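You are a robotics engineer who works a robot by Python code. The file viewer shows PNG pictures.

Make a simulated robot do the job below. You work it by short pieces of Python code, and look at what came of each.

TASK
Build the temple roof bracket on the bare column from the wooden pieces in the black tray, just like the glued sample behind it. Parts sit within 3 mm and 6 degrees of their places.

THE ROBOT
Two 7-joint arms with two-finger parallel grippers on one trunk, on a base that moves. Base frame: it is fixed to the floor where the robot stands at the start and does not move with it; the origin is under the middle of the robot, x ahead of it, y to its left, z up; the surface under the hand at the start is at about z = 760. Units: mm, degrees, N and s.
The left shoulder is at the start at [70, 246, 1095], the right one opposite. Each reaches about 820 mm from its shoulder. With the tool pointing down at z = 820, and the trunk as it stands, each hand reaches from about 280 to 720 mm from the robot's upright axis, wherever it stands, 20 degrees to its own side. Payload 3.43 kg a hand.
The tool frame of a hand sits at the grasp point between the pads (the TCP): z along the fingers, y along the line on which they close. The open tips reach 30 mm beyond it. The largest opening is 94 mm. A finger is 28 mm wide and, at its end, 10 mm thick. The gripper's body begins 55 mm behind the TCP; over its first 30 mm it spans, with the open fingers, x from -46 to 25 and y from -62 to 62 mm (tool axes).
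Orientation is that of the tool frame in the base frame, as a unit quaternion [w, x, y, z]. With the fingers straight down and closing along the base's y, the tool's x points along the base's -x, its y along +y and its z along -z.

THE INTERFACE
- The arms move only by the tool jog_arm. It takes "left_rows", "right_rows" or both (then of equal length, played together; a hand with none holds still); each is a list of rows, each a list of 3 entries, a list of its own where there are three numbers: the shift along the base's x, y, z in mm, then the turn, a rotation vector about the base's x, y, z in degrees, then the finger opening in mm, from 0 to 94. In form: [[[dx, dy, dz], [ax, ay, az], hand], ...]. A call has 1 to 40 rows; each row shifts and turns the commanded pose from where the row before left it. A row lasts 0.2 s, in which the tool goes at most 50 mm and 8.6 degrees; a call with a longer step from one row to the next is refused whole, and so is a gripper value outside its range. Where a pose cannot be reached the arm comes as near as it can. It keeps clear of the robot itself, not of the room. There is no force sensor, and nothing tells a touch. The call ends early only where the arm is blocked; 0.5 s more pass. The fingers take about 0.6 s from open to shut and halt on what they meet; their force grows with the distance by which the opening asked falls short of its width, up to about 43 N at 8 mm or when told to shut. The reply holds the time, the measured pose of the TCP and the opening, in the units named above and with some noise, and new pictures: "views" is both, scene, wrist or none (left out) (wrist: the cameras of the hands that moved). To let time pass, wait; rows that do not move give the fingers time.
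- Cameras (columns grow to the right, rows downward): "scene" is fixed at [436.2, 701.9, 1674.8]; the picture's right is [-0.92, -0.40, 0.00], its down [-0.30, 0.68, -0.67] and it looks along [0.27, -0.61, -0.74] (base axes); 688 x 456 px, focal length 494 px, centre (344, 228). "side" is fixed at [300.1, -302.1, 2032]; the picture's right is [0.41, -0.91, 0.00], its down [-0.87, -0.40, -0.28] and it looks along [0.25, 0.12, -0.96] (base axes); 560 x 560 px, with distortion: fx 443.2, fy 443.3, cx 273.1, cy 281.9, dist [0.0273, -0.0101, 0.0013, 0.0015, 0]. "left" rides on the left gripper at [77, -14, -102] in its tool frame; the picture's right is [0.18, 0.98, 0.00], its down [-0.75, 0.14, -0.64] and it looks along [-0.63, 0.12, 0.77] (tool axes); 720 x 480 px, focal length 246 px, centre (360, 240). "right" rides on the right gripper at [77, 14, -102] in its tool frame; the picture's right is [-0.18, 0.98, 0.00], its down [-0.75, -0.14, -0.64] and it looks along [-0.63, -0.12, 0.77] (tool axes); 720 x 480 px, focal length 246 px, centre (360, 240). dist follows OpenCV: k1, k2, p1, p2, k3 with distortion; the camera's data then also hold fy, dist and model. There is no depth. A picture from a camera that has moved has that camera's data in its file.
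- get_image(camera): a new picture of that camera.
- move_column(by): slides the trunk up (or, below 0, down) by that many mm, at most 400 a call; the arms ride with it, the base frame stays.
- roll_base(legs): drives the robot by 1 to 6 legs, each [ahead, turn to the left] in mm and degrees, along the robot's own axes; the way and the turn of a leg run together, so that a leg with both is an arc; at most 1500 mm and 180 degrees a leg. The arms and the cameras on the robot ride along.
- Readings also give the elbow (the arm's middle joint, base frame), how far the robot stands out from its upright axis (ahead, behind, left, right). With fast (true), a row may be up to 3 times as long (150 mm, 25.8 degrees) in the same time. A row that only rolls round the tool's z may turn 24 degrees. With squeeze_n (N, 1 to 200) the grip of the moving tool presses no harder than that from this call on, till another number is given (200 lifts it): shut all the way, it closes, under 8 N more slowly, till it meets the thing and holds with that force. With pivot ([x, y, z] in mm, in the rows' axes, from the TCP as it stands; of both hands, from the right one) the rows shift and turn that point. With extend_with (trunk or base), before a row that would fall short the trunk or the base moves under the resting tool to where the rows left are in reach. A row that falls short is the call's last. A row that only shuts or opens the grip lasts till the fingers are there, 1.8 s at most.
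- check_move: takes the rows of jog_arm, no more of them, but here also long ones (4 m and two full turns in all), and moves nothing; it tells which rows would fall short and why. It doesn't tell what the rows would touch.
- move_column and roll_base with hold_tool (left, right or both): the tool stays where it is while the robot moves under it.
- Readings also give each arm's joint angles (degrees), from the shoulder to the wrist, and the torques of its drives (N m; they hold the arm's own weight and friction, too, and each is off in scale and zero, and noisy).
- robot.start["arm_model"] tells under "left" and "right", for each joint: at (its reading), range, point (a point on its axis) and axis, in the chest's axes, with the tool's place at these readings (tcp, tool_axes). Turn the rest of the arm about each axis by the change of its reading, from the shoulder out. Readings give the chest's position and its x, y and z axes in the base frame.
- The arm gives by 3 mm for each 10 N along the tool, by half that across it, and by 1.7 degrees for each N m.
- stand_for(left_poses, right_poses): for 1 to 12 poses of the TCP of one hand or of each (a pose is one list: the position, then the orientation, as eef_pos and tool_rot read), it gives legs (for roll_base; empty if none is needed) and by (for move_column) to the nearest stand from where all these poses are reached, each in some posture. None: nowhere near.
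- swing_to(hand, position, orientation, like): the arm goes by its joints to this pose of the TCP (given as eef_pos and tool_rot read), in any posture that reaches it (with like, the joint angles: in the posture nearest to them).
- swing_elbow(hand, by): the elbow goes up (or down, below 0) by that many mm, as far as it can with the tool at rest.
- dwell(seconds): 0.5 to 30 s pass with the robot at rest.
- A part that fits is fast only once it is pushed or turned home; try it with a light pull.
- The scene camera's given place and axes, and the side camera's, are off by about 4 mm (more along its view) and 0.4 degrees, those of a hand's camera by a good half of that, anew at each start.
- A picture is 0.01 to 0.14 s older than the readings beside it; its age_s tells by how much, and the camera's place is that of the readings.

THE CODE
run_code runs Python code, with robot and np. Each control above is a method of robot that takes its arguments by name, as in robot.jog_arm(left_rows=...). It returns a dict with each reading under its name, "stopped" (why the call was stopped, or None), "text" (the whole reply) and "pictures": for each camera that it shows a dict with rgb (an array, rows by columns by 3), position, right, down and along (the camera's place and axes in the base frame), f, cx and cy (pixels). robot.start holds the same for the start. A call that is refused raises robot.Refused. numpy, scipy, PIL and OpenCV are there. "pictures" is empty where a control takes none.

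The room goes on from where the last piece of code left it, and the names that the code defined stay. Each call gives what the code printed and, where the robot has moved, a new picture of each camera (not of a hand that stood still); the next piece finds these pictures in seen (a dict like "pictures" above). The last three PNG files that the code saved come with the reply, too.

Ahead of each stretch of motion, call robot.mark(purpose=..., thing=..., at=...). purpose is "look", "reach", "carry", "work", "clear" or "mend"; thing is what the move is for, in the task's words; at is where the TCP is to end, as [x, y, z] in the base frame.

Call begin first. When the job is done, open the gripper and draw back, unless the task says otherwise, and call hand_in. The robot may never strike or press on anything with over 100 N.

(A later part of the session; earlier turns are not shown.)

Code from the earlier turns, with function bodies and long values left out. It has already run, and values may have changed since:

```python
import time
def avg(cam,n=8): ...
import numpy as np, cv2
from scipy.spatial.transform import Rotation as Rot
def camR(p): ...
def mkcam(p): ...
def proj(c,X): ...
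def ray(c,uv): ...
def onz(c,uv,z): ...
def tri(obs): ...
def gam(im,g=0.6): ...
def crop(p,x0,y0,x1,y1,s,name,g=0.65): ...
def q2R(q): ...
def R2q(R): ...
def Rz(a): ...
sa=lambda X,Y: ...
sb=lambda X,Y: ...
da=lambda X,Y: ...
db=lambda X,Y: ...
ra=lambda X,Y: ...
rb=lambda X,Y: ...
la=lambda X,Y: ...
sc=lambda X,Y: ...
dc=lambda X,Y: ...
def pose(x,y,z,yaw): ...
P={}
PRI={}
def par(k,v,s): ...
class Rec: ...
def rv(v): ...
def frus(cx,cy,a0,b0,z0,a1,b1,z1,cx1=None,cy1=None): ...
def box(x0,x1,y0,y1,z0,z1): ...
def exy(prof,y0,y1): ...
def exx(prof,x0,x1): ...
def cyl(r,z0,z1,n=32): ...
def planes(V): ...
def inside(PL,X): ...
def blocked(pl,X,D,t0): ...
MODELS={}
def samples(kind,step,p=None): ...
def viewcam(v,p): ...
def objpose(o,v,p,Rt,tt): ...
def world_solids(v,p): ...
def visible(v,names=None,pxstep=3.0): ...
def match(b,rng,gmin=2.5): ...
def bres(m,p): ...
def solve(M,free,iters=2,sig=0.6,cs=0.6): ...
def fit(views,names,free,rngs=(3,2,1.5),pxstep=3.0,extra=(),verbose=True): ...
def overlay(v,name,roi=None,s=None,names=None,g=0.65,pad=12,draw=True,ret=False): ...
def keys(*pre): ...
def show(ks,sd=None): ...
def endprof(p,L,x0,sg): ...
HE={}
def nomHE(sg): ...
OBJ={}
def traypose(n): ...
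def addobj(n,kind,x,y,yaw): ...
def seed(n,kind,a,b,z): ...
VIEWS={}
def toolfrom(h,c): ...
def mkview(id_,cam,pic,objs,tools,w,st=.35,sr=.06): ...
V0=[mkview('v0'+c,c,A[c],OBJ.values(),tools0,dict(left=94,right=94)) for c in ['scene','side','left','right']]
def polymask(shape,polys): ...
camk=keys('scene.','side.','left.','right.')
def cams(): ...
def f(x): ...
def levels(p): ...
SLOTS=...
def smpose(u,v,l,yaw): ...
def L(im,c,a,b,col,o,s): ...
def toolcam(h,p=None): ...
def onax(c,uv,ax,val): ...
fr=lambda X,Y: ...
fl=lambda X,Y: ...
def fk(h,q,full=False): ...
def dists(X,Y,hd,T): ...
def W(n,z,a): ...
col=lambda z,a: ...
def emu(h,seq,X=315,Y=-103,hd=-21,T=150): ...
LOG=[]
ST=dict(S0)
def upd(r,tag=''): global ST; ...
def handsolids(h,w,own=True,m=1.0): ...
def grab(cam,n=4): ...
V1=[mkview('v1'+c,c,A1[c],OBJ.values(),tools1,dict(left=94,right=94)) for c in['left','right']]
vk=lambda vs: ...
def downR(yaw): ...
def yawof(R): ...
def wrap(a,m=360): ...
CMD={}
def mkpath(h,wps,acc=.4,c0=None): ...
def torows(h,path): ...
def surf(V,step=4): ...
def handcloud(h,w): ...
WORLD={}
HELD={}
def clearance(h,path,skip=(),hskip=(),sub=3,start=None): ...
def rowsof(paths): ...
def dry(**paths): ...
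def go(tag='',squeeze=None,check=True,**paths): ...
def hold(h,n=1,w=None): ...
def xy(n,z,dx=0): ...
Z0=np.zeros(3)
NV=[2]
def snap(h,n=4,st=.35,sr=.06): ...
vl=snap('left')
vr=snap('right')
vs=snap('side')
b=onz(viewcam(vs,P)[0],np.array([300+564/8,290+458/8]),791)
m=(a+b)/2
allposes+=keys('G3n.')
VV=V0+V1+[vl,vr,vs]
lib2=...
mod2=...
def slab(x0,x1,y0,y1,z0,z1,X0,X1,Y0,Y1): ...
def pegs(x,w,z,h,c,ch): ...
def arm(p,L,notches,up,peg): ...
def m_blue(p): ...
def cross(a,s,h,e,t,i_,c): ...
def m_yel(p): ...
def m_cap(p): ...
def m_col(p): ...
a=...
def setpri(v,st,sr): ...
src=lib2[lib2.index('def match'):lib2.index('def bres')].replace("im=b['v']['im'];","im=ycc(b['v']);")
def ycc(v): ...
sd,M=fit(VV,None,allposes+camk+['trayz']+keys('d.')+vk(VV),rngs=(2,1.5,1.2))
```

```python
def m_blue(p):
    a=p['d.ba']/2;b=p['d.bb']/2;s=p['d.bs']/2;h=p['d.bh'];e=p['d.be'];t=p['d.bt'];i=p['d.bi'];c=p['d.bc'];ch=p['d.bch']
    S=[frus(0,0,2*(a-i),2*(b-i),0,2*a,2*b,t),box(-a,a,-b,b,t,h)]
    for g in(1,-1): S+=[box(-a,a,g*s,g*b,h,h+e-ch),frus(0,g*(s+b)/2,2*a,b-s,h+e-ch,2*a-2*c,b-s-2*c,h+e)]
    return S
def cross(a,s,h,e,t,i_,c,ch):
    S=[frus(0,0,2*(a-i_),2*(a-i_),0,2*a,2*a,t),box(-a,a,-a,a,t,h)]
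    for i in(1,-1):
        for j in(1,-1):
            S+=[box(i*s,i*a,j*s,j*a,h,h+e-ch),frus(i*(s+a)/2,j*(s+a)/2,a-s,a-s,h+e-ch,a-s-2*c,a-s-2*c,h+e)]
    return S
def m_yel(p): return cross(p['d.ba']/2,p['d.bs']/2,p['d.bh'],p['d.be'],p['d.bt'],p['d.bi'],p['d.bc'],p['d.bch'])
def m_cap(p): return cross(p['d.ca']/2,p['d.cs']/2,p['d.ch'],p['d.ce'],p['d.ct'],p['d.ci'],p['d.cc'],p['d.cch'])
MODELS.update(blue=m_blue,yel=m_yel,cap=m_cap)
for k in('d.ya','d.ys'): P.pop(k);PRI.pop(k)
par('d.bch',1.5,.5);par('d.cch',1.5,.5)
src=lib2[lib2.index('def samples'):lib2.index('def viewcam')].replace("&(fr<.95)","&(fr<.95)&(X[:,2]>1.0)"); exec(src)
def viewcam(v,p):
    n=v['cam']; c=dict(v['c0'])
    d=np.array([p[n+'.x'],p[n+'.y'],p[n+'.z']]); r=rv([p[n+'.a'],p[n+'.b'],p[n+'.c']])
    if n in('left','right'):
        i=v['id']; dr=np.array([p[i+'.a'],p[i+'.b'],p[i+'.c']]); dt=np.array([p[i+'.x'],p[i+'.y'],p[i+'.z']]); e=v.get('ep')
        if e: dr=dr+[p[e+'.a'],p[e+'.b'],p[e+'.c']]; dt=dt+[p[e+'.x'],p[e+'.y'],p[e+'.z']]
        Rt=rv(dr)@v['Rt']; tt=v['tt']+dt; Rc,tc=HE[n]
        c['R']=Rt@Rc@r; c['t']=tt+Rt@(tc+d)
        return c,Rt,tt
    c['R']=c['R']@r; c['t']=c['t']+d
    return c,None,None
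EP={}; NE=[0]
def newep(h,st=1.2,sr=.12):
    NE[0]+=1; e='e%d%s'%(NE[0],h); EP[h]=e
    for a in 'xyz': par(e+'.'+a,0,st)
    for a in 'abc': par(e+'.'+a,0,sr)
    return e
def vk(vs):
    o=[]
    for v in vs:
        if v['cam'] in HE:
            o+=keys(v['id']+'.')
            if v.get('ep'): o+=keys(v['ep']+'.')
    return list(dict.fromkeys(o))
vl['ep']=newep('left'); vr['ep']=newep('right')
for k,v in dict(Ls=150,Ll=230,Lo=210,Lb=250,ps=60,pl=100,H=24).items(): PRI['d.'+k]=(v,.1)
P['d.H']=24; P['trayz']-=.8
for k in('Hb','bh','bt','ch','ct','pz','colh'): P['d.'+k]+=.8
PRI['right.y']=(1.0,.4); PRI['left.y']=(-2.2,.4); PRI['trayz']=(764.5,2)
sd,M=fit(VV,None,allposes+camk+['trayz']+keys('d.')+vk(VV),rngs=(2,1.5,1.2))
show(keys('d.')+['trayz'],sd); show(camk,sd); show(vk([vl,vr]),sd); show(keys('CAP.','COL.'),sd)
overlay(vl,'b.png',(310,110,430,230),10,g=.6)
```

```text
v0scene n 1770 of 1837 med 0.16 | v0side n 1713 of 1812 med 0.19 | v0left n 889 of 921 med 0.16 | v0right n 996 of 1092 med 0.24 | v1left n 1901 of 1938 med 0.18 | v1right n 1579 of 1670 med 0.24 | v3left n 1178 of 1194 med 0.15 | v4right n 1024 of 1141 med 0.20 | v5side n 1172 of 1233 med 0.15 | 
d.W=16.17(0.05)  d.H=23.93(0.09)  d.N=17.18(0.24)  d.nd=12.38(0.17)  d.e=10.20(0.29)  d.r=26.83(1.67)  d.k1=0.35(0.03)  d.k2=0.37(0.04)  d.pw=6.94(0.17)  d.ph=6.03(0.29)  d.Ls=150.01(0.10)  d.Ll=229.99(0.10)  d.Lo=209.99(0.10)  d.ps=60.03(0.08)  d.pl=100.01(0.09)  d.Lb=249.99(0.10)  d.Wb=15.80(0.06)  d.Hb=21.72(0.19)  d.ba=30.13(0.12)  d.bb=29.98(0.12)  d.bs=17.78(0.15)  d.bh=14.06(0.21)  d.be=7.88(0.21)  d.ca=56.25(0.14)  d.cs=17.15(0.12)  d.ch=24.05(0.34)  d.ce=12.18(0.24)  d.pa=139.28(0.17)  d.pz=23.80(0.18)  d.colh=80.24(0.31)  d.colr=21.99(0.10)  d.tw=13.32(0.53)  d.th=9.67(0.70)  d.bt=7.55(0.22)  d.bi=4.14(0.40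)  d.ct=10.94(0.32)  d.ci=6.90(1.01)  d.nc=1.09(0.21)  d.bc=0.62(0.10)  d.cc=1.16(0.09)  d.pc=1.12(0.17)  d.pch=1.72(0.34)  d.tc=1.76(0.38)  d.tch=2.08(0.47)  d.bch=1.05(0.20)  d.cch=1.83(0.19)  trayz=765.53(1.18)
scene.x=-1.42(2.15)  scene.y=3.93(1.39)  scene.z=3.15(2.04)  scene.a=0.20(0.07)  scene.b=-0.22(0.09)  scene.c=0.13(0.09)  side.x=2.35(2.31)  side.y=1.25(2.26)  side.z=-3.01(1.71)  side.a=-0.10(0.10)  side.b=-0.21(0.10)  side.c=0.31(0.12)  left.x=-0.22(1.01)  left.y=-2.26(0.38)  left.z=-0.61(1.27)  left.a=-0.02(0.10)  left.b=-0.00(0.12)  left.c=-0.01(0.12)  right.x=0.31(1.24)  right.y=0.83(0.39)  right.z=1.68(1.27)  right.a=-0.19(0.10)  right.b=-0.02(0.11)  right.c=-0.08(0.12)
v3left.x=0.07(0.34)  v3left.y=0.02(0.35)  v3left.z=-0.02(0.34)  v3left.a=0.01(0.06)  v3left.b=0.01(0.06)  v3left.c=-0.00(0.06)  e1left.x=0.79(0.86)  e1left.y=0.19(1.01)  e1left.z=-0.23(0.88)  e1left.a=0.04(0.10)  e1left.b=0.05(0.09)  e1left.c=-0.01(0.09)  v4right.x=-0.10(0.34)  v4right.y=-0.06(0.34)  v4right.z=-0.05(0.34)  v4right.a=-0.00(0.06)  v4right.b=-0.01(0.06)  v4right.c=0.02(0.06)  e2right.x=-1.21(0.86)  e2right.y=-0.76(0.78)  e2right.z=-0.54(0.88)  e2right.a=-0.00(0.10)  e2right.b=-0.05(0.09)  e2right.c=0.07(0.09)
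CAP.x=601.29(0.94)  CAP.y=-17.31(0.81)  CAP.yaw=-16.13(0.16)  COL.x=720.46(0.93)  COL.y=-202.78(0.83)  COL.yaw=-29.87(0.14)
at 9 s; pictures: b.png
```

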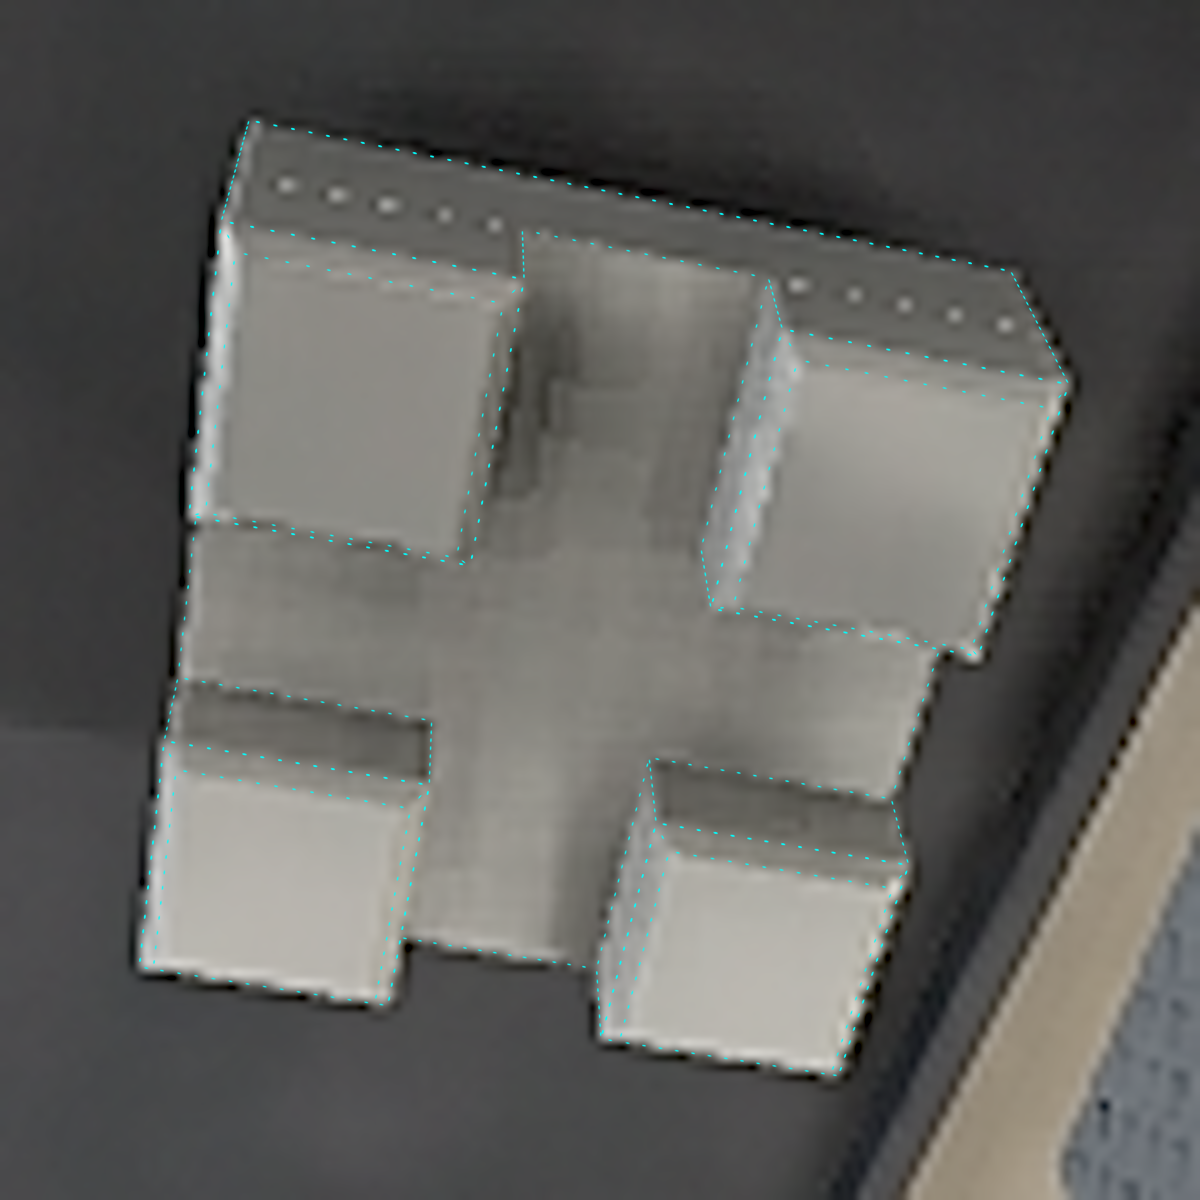

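```python
for k,v in dict(Hb=22,bh=14,be=8,ch=24,ce=12,pz=24,colh=80,nd=12.2).items(): PRI['d.'+k]=(v,.12)
sd,M=fit(VV,None,allposes+camk+['trayz']+keys('d.')+vk(VV),rngs=(1.2,),verbose=False)
def sync(v):
    h=v['cam']; c,Rt,tt=viewcam(v,P); old=CMD[h]
    CMD[h]=dict(p=tt.copy(),R=Rt.copy(),yaw=old['yaw']+wrap(yawof(Rt)-old['yaw']),w=old['w'])
    print('sync',h,tt-old['p'],np.degrees(Rot.from_matrix(Rt@old['R'].T).as_rotvec()))
def nearyaw(a,ref,m): return ref+wrap(a-ref,m)
def graspwp(h,n,tip,dx=0,m=180):
    yaw=nearyaw(P[n+'.yaw'],CMD[h]['yaw'],m)
    return np.array([P[n+'.x'],P[n+'.y'],P['trayz']+tip+30])+Rz(yaw)@[dx,0,0],yaw
def descend(h,p,yaw,w=None,above=24,v=28):
    c=CMD[h]; w=c['w'] if w is None else w
    return mkpath(h,[dict(p=p+[0,0,min(above,(c['p'][2]-p[2])*.6)],yaw=yaw,w=w,tilt=Z0,r=10,v=v),dict(p=p,v=v)],acc=.22)
sync(vl)
p,yaw=graspwp('left','CAP',12,m=90); print(p,yaw)
pa=descend('left',p,yaw); print(len(pa),clearance('left',pa))
robot.mark(purpose='reach',thing='grey cap block',at=p.round().tolist())
r=go('grip cap',squeeze=22,left=pa+[pa[-1],dict(pa[-1],w=0)])
vg=snap('left'); vg['ep']=EP['left']
overlay(vg,'a.png',(250,100,480,290),5,g=.6)
```

```text
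sync left [ 3.29 -0.77 -1.55] [-0.24  0.24 -0.19]
[601.37 -17.36 807.62] 73.8971975957425
5 [(6.0, 2, 'hand', 'CAP')]
grip cap left t=11.8 cmd [601.37 -17.36 807.62] cam-cmd [ 1.2  -0.76 -1.2 ] [ 0.05 -0.29  0.23] read-cmd [ 0.23 -0.24 -0.52] w 55.6 q [90, 41, 33, 132, 28, 61, 6]
at 12 s; pictures: scene, left, side, a.png
```

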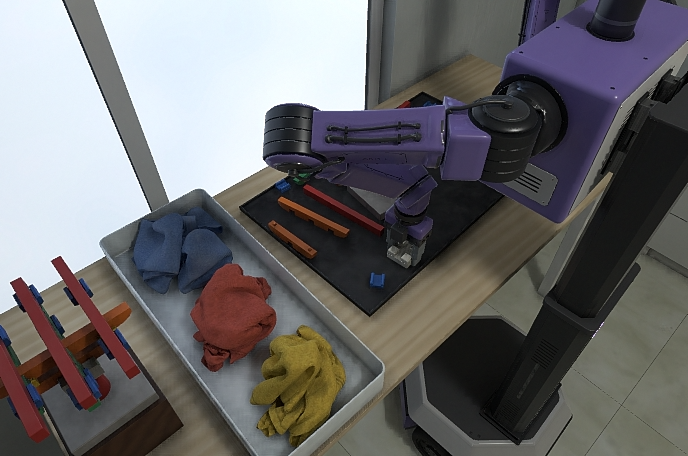

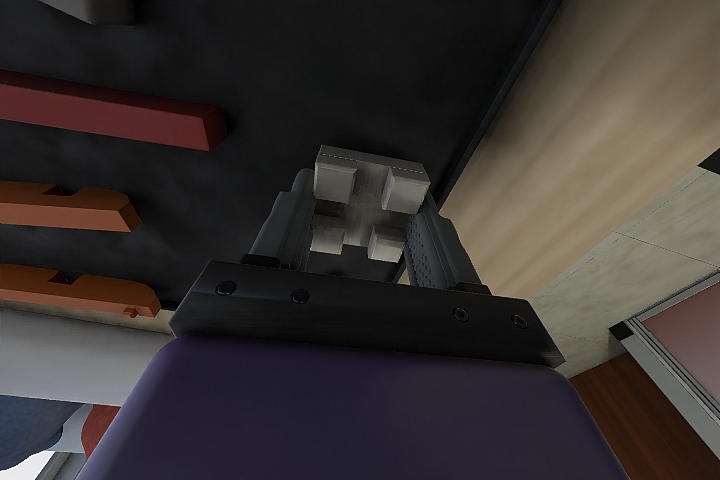

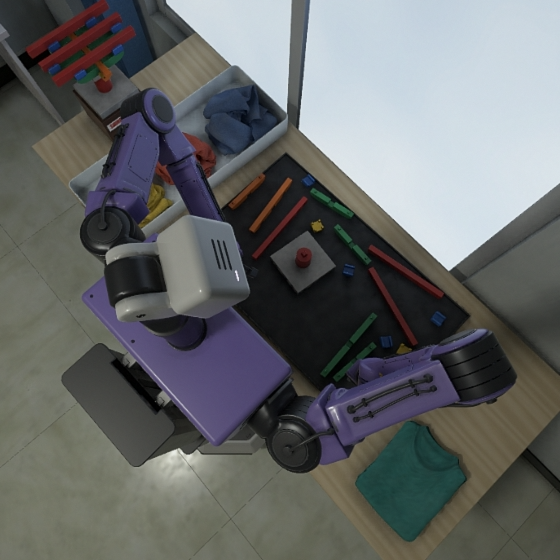

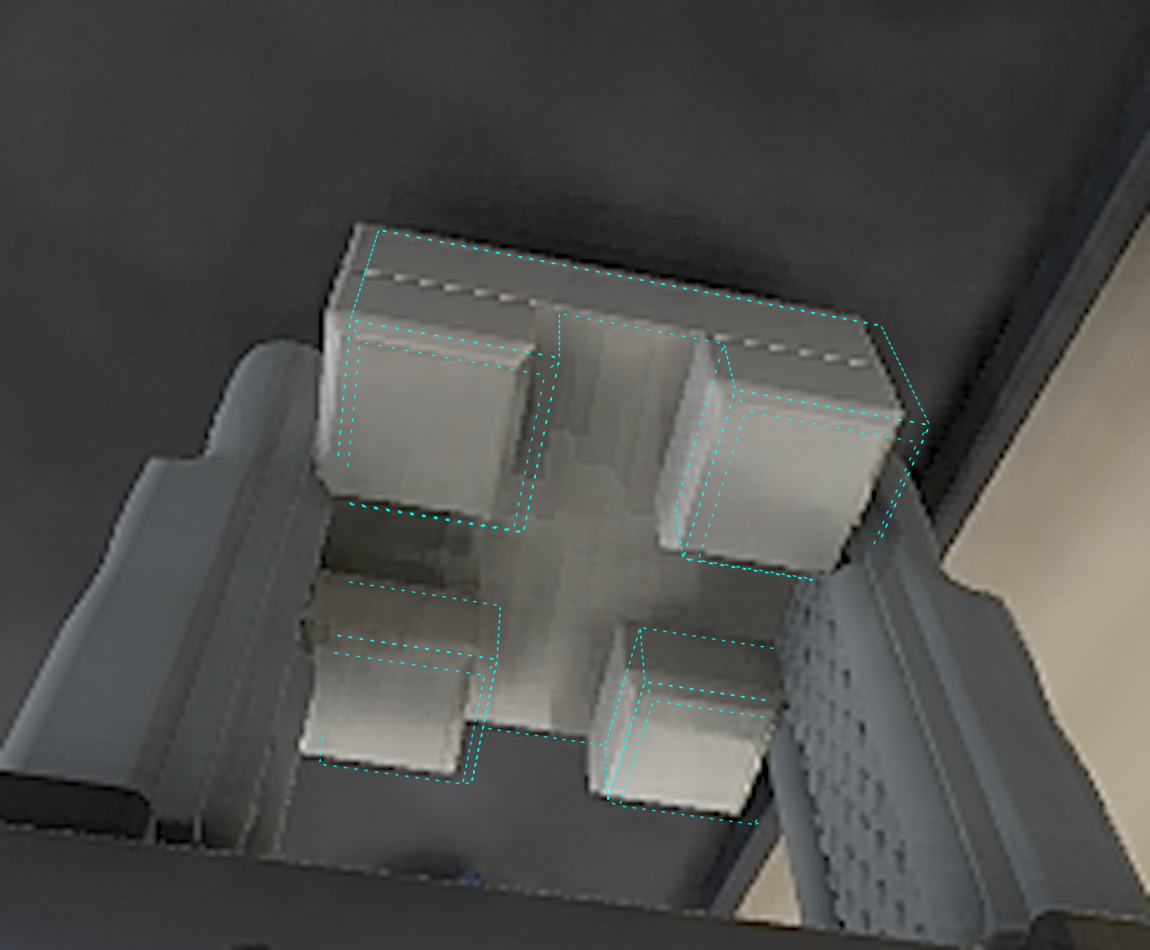

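```python
FLIP=np.diag([-1.,1,-1])
def heldpose(k):
    return lambda p:(FLIP@rv([p[k+'.a'],p[k+'.b'],0])@Rz(p[k+'.c']),np.array([p[k+'.x'],p[k+'.y'],p[k+'.z']]))
def near(v,maxd=330,excl=()):
    c=viewcam(v,P)[0]
    return [o['name'] for o in v['objs'] if not o.get('tool') and o['name'] not in excl and np.linalg.norm(o['pose'](P)[1]-c['t'])<maxd]
def locate(v,excl=(),rngs=(5,3,2,1.5),maxd=450):
    names=near(v,maxd,excl)
    ks=keys(v['id']+'.'); old={k:PRI[k] for k in ks}; 
    for k in ks: PRI[k]=(0,PRI[k][1]*3)
    sd,M=fit([v],names,ks,rngs=rngs); PRI.update(old); show(ks,sd); return M
WID=dict(cap=56,gs=16,gl=16,os=16,ol=16,beam=16,blue=30,yel=30)
def take(h,n,v):
    o=WORLD.pop(n); locate(v,excl=[n]); c,Rt,tt=viewcam(v,P); R,t=o['pose'](P)
    tl=Rt.T@(t-tt); k='h'+n; rel=P[n+'.yaw']-yawof(Rt); q=np.round(rel/90)*90
    print('as it lay, in tool frame',tl,'yaw',rel-q)
    tilt=np.degrees(Rot.from_matrix((Rt@FLIP).T@Rz(yawof(Rt))).as_rotvec())
    par(k+'.x',tl[0],1.5);par(k+'.y',0,.6);par(k+'.z',tl[2],.25);par(k+'.a',tilt[0]/2,.4);par(k+'.b',tilt[1],.25);par(k+'.c',q,.6)
    H=dict(name=k,kind=o['kind'],pose=heldpose(k),tool=h,w=WID[o['kind']],src=n); HELD[h]=H
    v['objs']=[x for x in v['objs'] if x['name']!=n]+[H]
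    sd,M=fit([v],[k],keys(k+'.'),rngs=(4,3,2,1.5)); show(keys(k+'.'),sd)
    return H
H=take('left','CAP',vg)
overlay(vg,'a.png',(290,125,450,280),8,g=.6)
overlay(vg,'b.png',(0,0,300,330),4,g=.6)
```

```text
v6left n 420 of 420 med 0.16 | 
v6left.x=-2.03(0.14)  v6left.y=0.54(0.09)  v6left.z=1.25(0.27)  v6left.a=-0.12(0.07)  v6left.b=0.02(0.06)  v6left.c=-0.17(0.03)
as it lay, in tool frame [-0.    0.2  41.83] yaw -0.04612705063436806
v6left n 475 of 481 med 0.19 | 
hCAP.x=-0.05(0.09)  hCAP.y=0.02(0.11)  hCAP.z=42.00(0.12)  hCAP.a=0.23(0.18)  hCAP.b=-0.29(0.11)  hCAP.c=-90.14(0.09)
at 12 s; pictures: a.png, b.png
```

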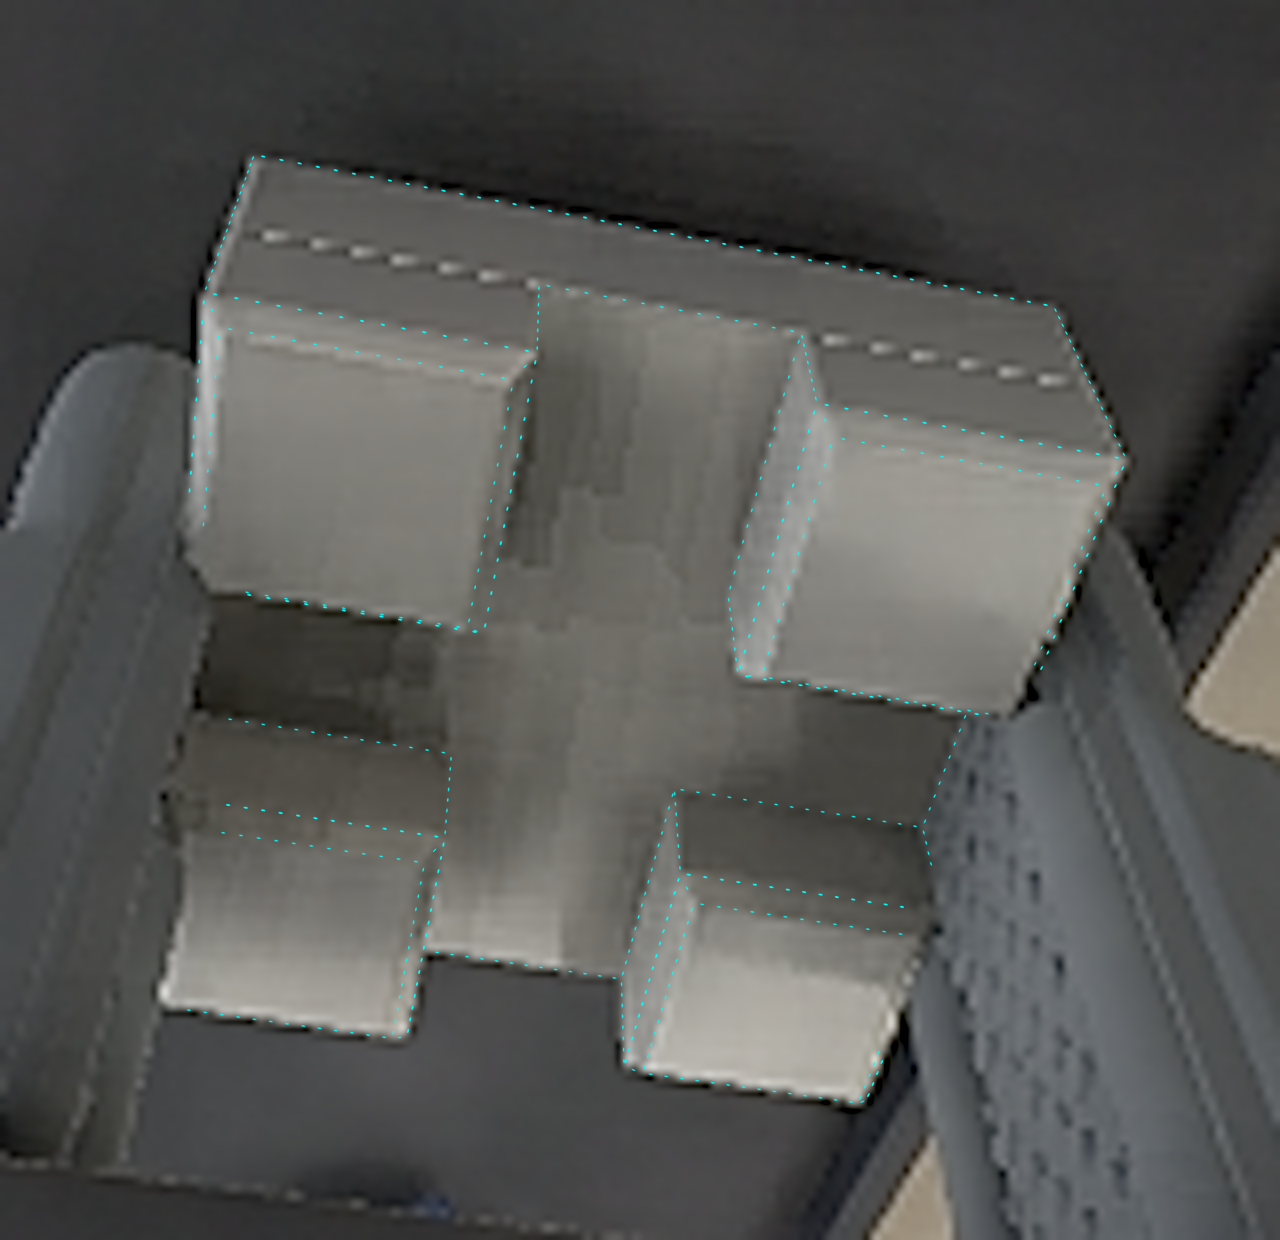

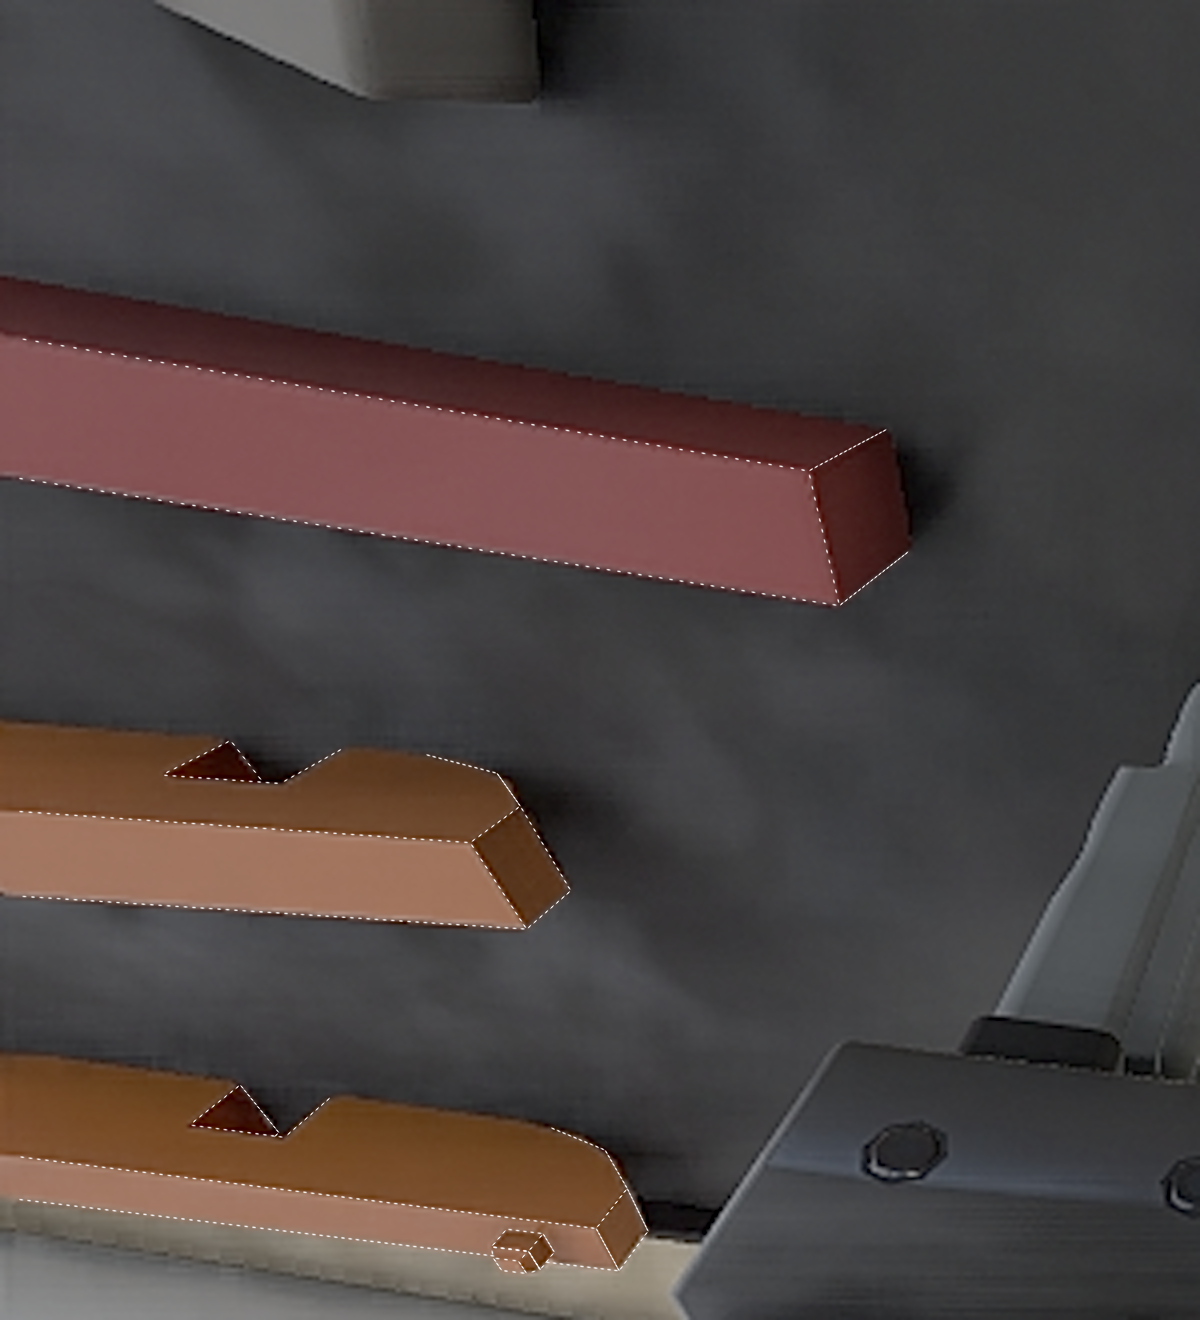

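```python
src=lib2[lib2.index('def visible'):lib2.index('def match')]
src=src.replace("""        if dep<15: continue
        q=proj(c,t)
        if q[0]<-300 or q[0]>W+300 or q[1]<-300 or q[1]>H+300: continue
""","""        if dep<-60: continue
        dep=max(dep,.6*np.linalg.norm(t-c['t']))
""").replace("if k.sum(): out","if k.sum()>2: out")
exec(src)
def snap(h,n=3,st=.8,sr=.12):
    p=grab(h,n); NV[0]+=1
    tools={k:(CMD[k]['R'],CMD[k]['p']) for k in HE}
    objs=list(WORLD.values())+[o for o in HELD.values() if o]
    v=mkview('v%d%s'%(NV[0],h),h,p,objs,tools,{k:ST[k+'_width'] for k in HE},st,sr); v['time']=ST['time_s']
    if h in HE:
        v['rep']=(v['Rt'],v['tt']); v['read']=np.array(ST[h+'_eef_pos']); v['Rt'],v['tt']=CMD[h]['R'].copy(),CMD[h]['p'].copy(); v['tools'][h]=(v['Rt'],v['tt'])
    return v
for v in(vl,vr,vg): setpri(v,1.0,.15)
def slotpose(s,p=None,du=0,dv=0):
    p=P if p is None else p
    kind,u,v_,l,yaw=SLOTS[s]; a=p['COL.yaw']+90
    return Rz(a+yaw),np.array([p['COL.x'],p['COL.y'],p['trayz']+levels(p)[l]])+Rz(a)@[u+du,v_+dv,0]
SYM=dict(cap=90,yel=90)
def tooltarget(h,Rw,tw,yawref,level=1.0):
    """tool pose that puts the held part at (Rw,tw), in the symmetric copy nearest to tool yaw yawref"""
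    H=HELD[h]; Rh,th=H['pose'](P); m=SYM.get(H['kind'],180); best=None
    for k in range(0,360,m):
        Rt=Rw@Rz(k)@Rh.T; d=wrap(yawof(Rt)-yawref)
        if best is None or abs(d)<abs(best[0]): best=(d,Rt)
    d,Rt=best; yaw=yawref+d; tilt=np.degrees(Rot.from_matrix(Rt@downR(yaw).T).as_rotvec())*level
    Rt=rv(tilt)@downR(yaw)
    return tw-Rt@th,yaw,tilt
def lift_to(h,p,yaw,tilt,zc,up=25,via=(),w=None):
    c=CMD[h]; wps=[dict(p=c['p']+[0,0,up],r=up*.7,v=30)]+list(via)
    wps+=[dict(p=p,yaw=yaw,tilt=tilt)]
    return mkpath(h,wps)
sync(vg)
p,yaw,tilt=tooltarget('left',*slotpose('cap'),60); print(p,yaw,tilt)
hov=p+[0,0,42]+Rz(yaw)@[16,0,0]
pa=mkpath('left',[dict(p=CMD['left']['p']+[3,-3,40],r=25,v=30),dict(p=[665,-90,935],yaw=66,r=70),dict(p=hov,yaw=yaw,tilt=tilt)])
print(len(pa),clearance('left',pa))
robot.mark(purpose='carry',thing='grey cap block onto the column',at=p.round().tolist())
r=go('carry cap',left=pa)
vh=snap('left'); locate(vh)
overlay(vh,'a.png',(200,30,520,290),4,g=.6)
```

```text
sync left [ 0.02 -0.03 -0.17] [-0.03 -0.23  0.05]
[ 720.42 -202.59  887.66] 60.27157802905535 [-0.36 -0.05  0.  ]
9 []
carry cap left t=14.2 cmd [ 728.35 -188.7   929.66] cam-cmd [ 1.24 -3.02  0.35] [ 0.08 -0.08  0.21] read-cmd [ 1.65 -3.6   2.14] w 55.4 q [104, 23, 55, 108, 76, 68, -38]
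v7left n 801 of 802 med 0.19 | 
v7left.x=1.02(0.13)  v7left.y=-2.07(0.14)  v7left.z=1.49(0.13)  v7left.a=0.13(0.05)  v7left.b=-0.01(0.05)  v7left.c=0.14(0.02)
at 14 s; pictures: scene, left, side, a.png
```

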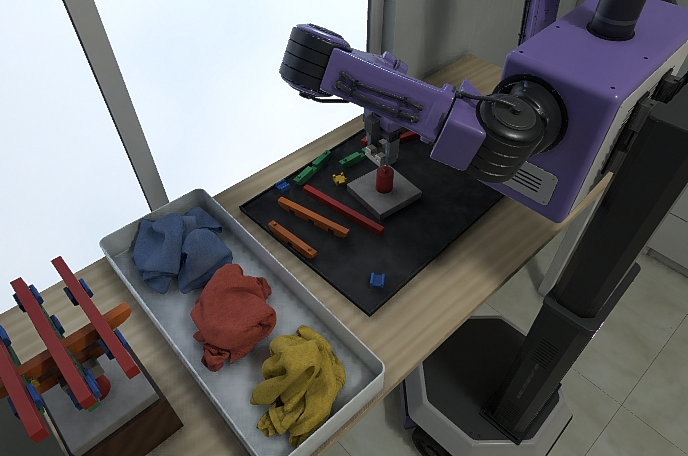

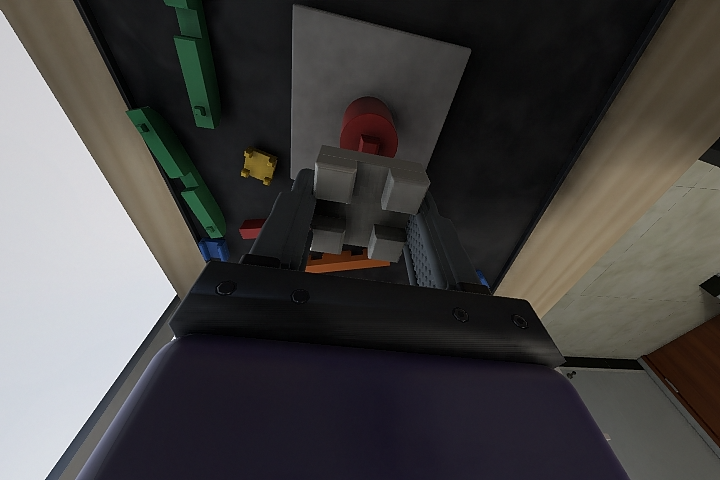

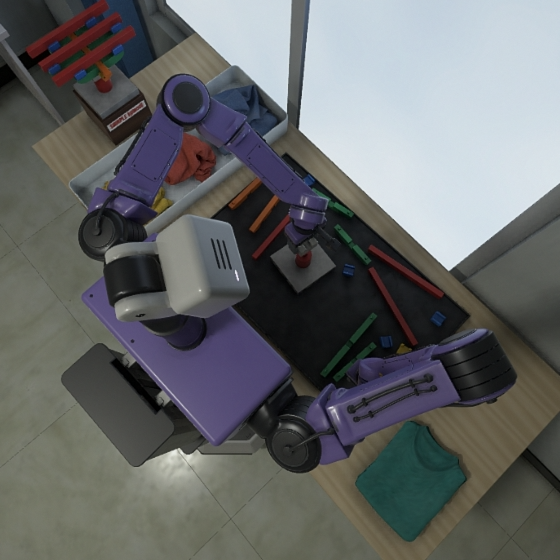

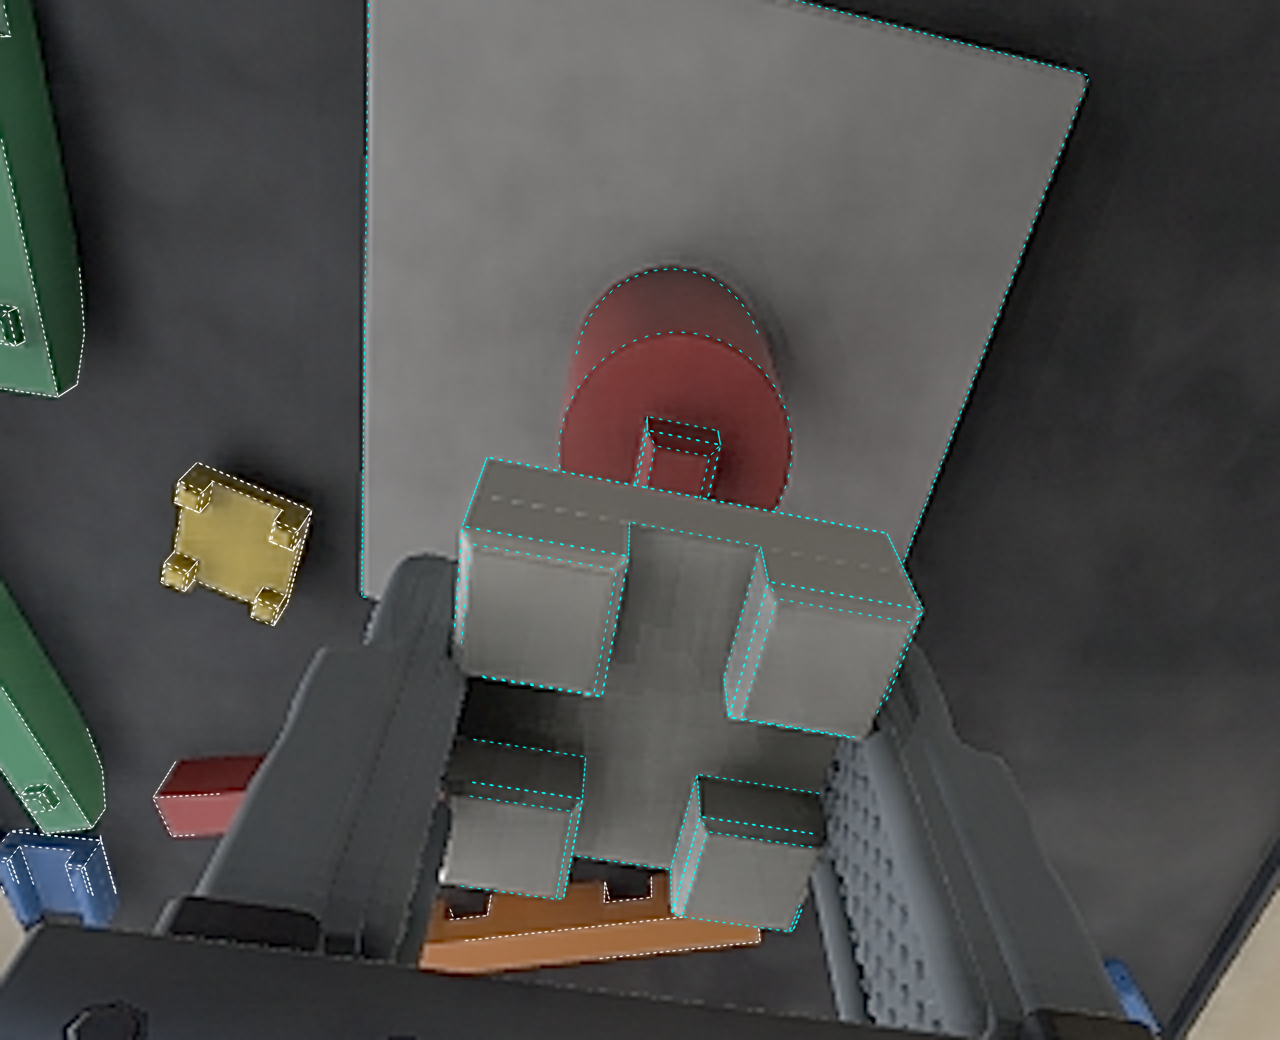

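```python
MM={}
for m in M: MM.setdefault(m['v']['id'],[]).append(m)
def rematch(v,rg=1.3,names=None): MM[v['id']]=[match(b,rg) for b in visible(v,names)]
def allfree():
    ks=set(camk)|{'trayz'}|set(keys('d.'))
    for vid,ms in MM.items():
        v=VIEWS[vid]; ks|=set(vk([v]))
        for m in ms: ks|=set(keys(m['o']['name']+'.'))
    return sorted(k for k in ks if k not in FROZEN)
FROZEN={'G3n.z','G3n.a','G3n.b'}
def ba(new=(),it=2,quiet=False):
    t=time.time()
    for i in range(it):
        for v in new: rematch(v,1.8 if i==0 and it>1 else 1.3)
        sd=solve([m for ms in MM.values() for m in ms],allfree(),1 if i<it-1 else 2,cs=.45)
    if not quiet:
        for v in new:
            print(v['id'],' '.join('%s:%d/%.2f'%(m['o']['name'],len(m['I']),np.median(np.abs(bres(m,P)))) for m in MM[v['id']] if len(m['I'])>8)); show(keys(v['id']+'.'),sd)
        print('ba %.1fs'%(time.time()-t))
    return sd
sd=ba([vg,vh]); show(keys('hCAP.','COL.','left.')+['trayz','d.tw','d.th','d.colh','d.pa'],sd)
def err(v,s,**k):
    h=v['cam']; c,Rt,tt=viewcam(v,P); Rh,th=HELD[h]['pose'](P); R,t=Rt@Rh,tt+Rt@th; Rs,ts=slotpose(s,**k); m=SYM.get(HELD[h]['kind'],180)
    E=Rs.T@R; a=np.degrees(np.arctan2(E[1,0],E[0,0])); E=E@Rz(-(a-wrap(a,m))); e=np.degrees(Rot.from_matrix(E).as_rotvec())
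    print('part - seat (seat frame)',Rs.T@(t-ts),'rot',e); return Rs.T@(t-ts),e
err(vh,'cap'); sync(vh)
p,yaw,tilt=tooltarget('left',*slotpose('cap'),60)
pa=mkpath('left',[dict(p=p+[0,0,22],yaw=yaw,tilt=tilt,r=8,v=20),dict(p=p+[0,0,13],v=15)],acc=.2); print(len(pa),clearance('left',pa))
r=go('lower cap',left=pa)
v2=snap('left'); locate(v2); sd=ba([v2]); err(v2,'cap')
overlay(v2,'a.png',(200,0,520,290),4,g=.6)
```

```text
v6left OS:142/0.15 OL:112/0.17 R1:126/0.10 COL:24/0.09 hCAP:470/0.15
v6left.x=-1.13(0.64)  v6left.y=0.69(0.64)  v6left.z=0.37(0.65)  v6left.a=-0.05(0.10)  v6left.b=0.03(0.10)  v6left.c=-0.12(0.09)
v7left OL:45/0.11 R1:15/0.19 G1:178/0.11 G2:159/0.18 B2:70/0.29 Y1:138/0.27 COL:199/0.11 hCAP:470/0.19
v7left.x=0.66(0.60)  v7left.y=-0.85(0.63)  v7left.z=0.47(0.58)  v7left.a=0.08(0.08)  v7left.b=-0.04(0.08)  v7left.c=0.09(0.08)
ba 7.4s
left.x=0.42(0.77)  left.y=-2.34(0.33)  left.z=-1.03(0.37)  left.a=-0.04(0.08)  left.b=0.02(0.10)  left.c=-0.05(0.11)  COL.x=719.95(0.71)  COL.y=-202.19(0.71)  COL.yaw=-29.89(0.12)  hCAP.x=0.37(0.76)  hCAP.y=0.04(0.36)  hCAP.z=41.82(0.24)  hCAP.a=0.25(0.16)  hCAP.b=-0.21(0.13)  hCAP.c=-90.09(0.14)  trayz=764.88(0.64)  d.tw=13.42(0.31)  d.th=10.30(0.56)  d.colh=80.06(0.11)  d.pa=139.31(0.14)
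part - seat (seat frame) [14.96 -1.67 43.37] rot [ 0.03 -0.01  0.16]
sync left [ 0.66 -0.85  0.47] [ 0.08 -0.04  0.09]
4 [(2.7, 3, 'part', 'COL'), (22.5, 3, 'hand', 'COL')]
lower cap left t=15.5 cmd [ 720.09 -201.66  899.76] cam-cmd [-0.   -0.94  0.01] [0.03 0.09 0.31] read-cmd [-0.59 -0.24  0.84] w 55.4 q [100, 20, 54, 105, 73, 66, -35]
v8left n 734 of 737 med 0.19 | 
v8left.x=-0.48(0.12)  v8left.y=0.45(0.14)  v8left.z=-0.70(0.12)  v8left.a=0.13(0.06)  v8left.b=0.05(0.04)  v8left.c=0.25(0.02)
v8left R1:30/0.12 G1:181/0.12 G2:194/0.16 B2:17/0.33 Y1:145/0.27 COL:153/0.19 hCAP:471/0.17
v8left.x=-0.30(0.49)  v8left.y=0.31(0.50)  v8left.z=-0.45(0.48)  v8left.a=0.06(0.08)  v8left.b=0.03(0.07)  v8left.c=0.15(0.07)
ba 9.3s
part - seat (seat frame) [ 0.24  0.78 12.31] rot [ 0.09 -0.02  0.21]
at 15 s; pictures: scene, left, side, a.png
```

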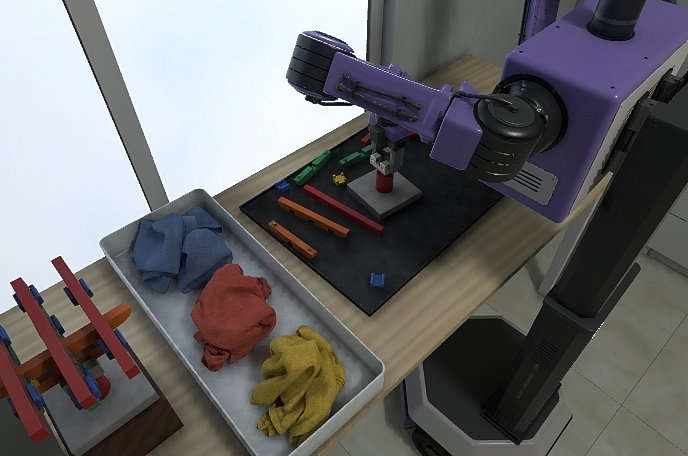

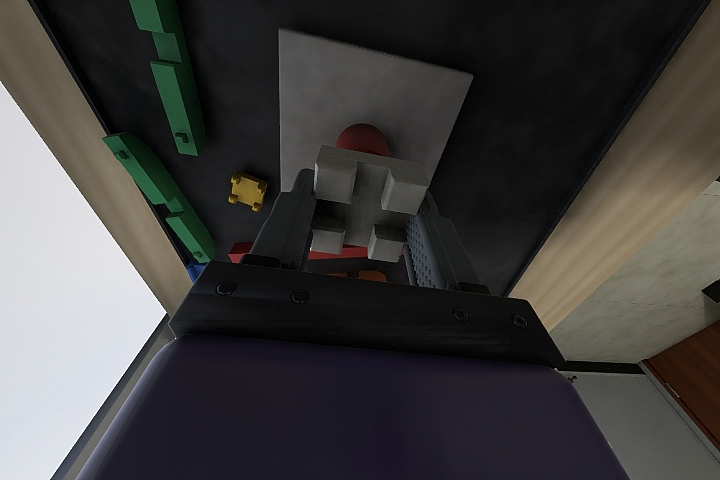

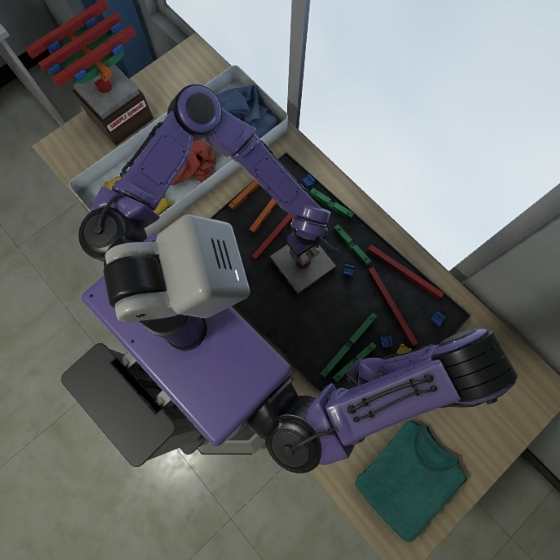

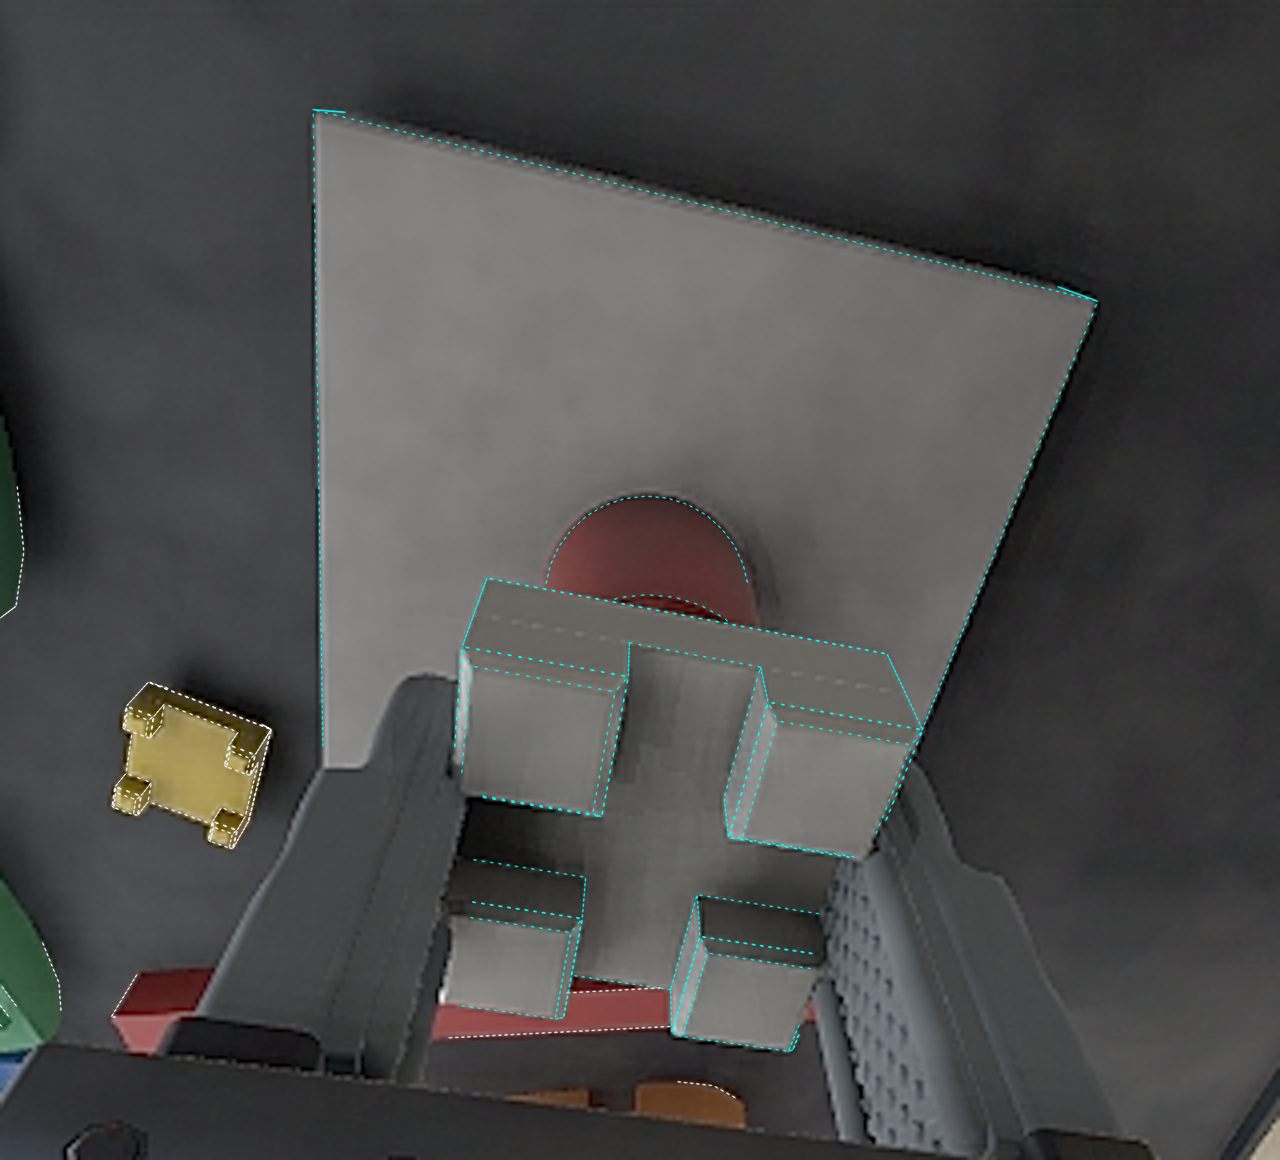

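```python
sync(v2)
p,yaw,tilt=tooltarget('left',*slotpose('cap'),60)
pa=mkpath('left',[dict(p=p+[0,0,10.8],yaw=yaw,tilt=tilt,r=1,v=4),dict(p=p+[0,0,-.2],v=4)],acc=.06); print(len(pa))
r=go('seat cap',left=pa); print(r['left_joint torques'],LOG[-2][1]['left_joint torques'])
v3=snap('left'); locate(v3); sd=ba([v3]); err(v3,'cap'); show(keys('hCAP.'))
overlay(v3,'a.png',(200,0,520,290),4,g=.6)
crop(grab('scene',3),340,130,430,225,10,'b.png')
```

```text
sync left [-0.3   0.31 -0.45] [0.06 0.03 0.15]
5
seat cap left t=16.6 cmd [ 720.29 -201.91  886.8 ] cam-cmd [ 0.08 -0.89  1.85] [ 0.11 -0.05 -0.17] read-cmd [ 0.01 -0.69  1.6 ] w 55.4 q [99, 19, 53, 104, 72, 65, -35]
[15.01, -0.08, 7.5, 1.36, 0.39, -0.05, 0.0] [16.14, 0.6, 7.39, 0.07, -0.04, -0.03, 0.0]
v9left n 748 of 757 med 0.18 | 
v9left.x=-0.59(0.10)  v9left.y=0.26(0.12)  v9left.z=0.75(0.11)  v9left.a=0.10(0.05)  v9left.b=-0.09(0.04)  v9left.c=-0.28(0.02)
v9left R1:41/0.13 G1:173/0.13 G2:192/0.13 B2:9/0.48 Y1:173/0.30 COL:152/0.16 hCAP:467/0.15
v9left.x=-0.40(0.42)  v9left.y=0.20(0.43)  v9left.z=0.58(0.41)  v9left.a=0.07(0.07)  v9left.b=-0.06(0.07)  v9left.c=-0.21(0.06)
ba 8.6s
part - seat (seat frame) [0.03 0.63 0.54] rot [ 0.01 -0.05 -0.28]
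hCAP.x=0.26  hCAP.y=0.06  hCAP.z=41.82  hCAP.a=0.31  hCAP.b=-0.15  hCAP.c=-90.07
at 17 s; pictures: scene, left, side, a.png, b.png
```

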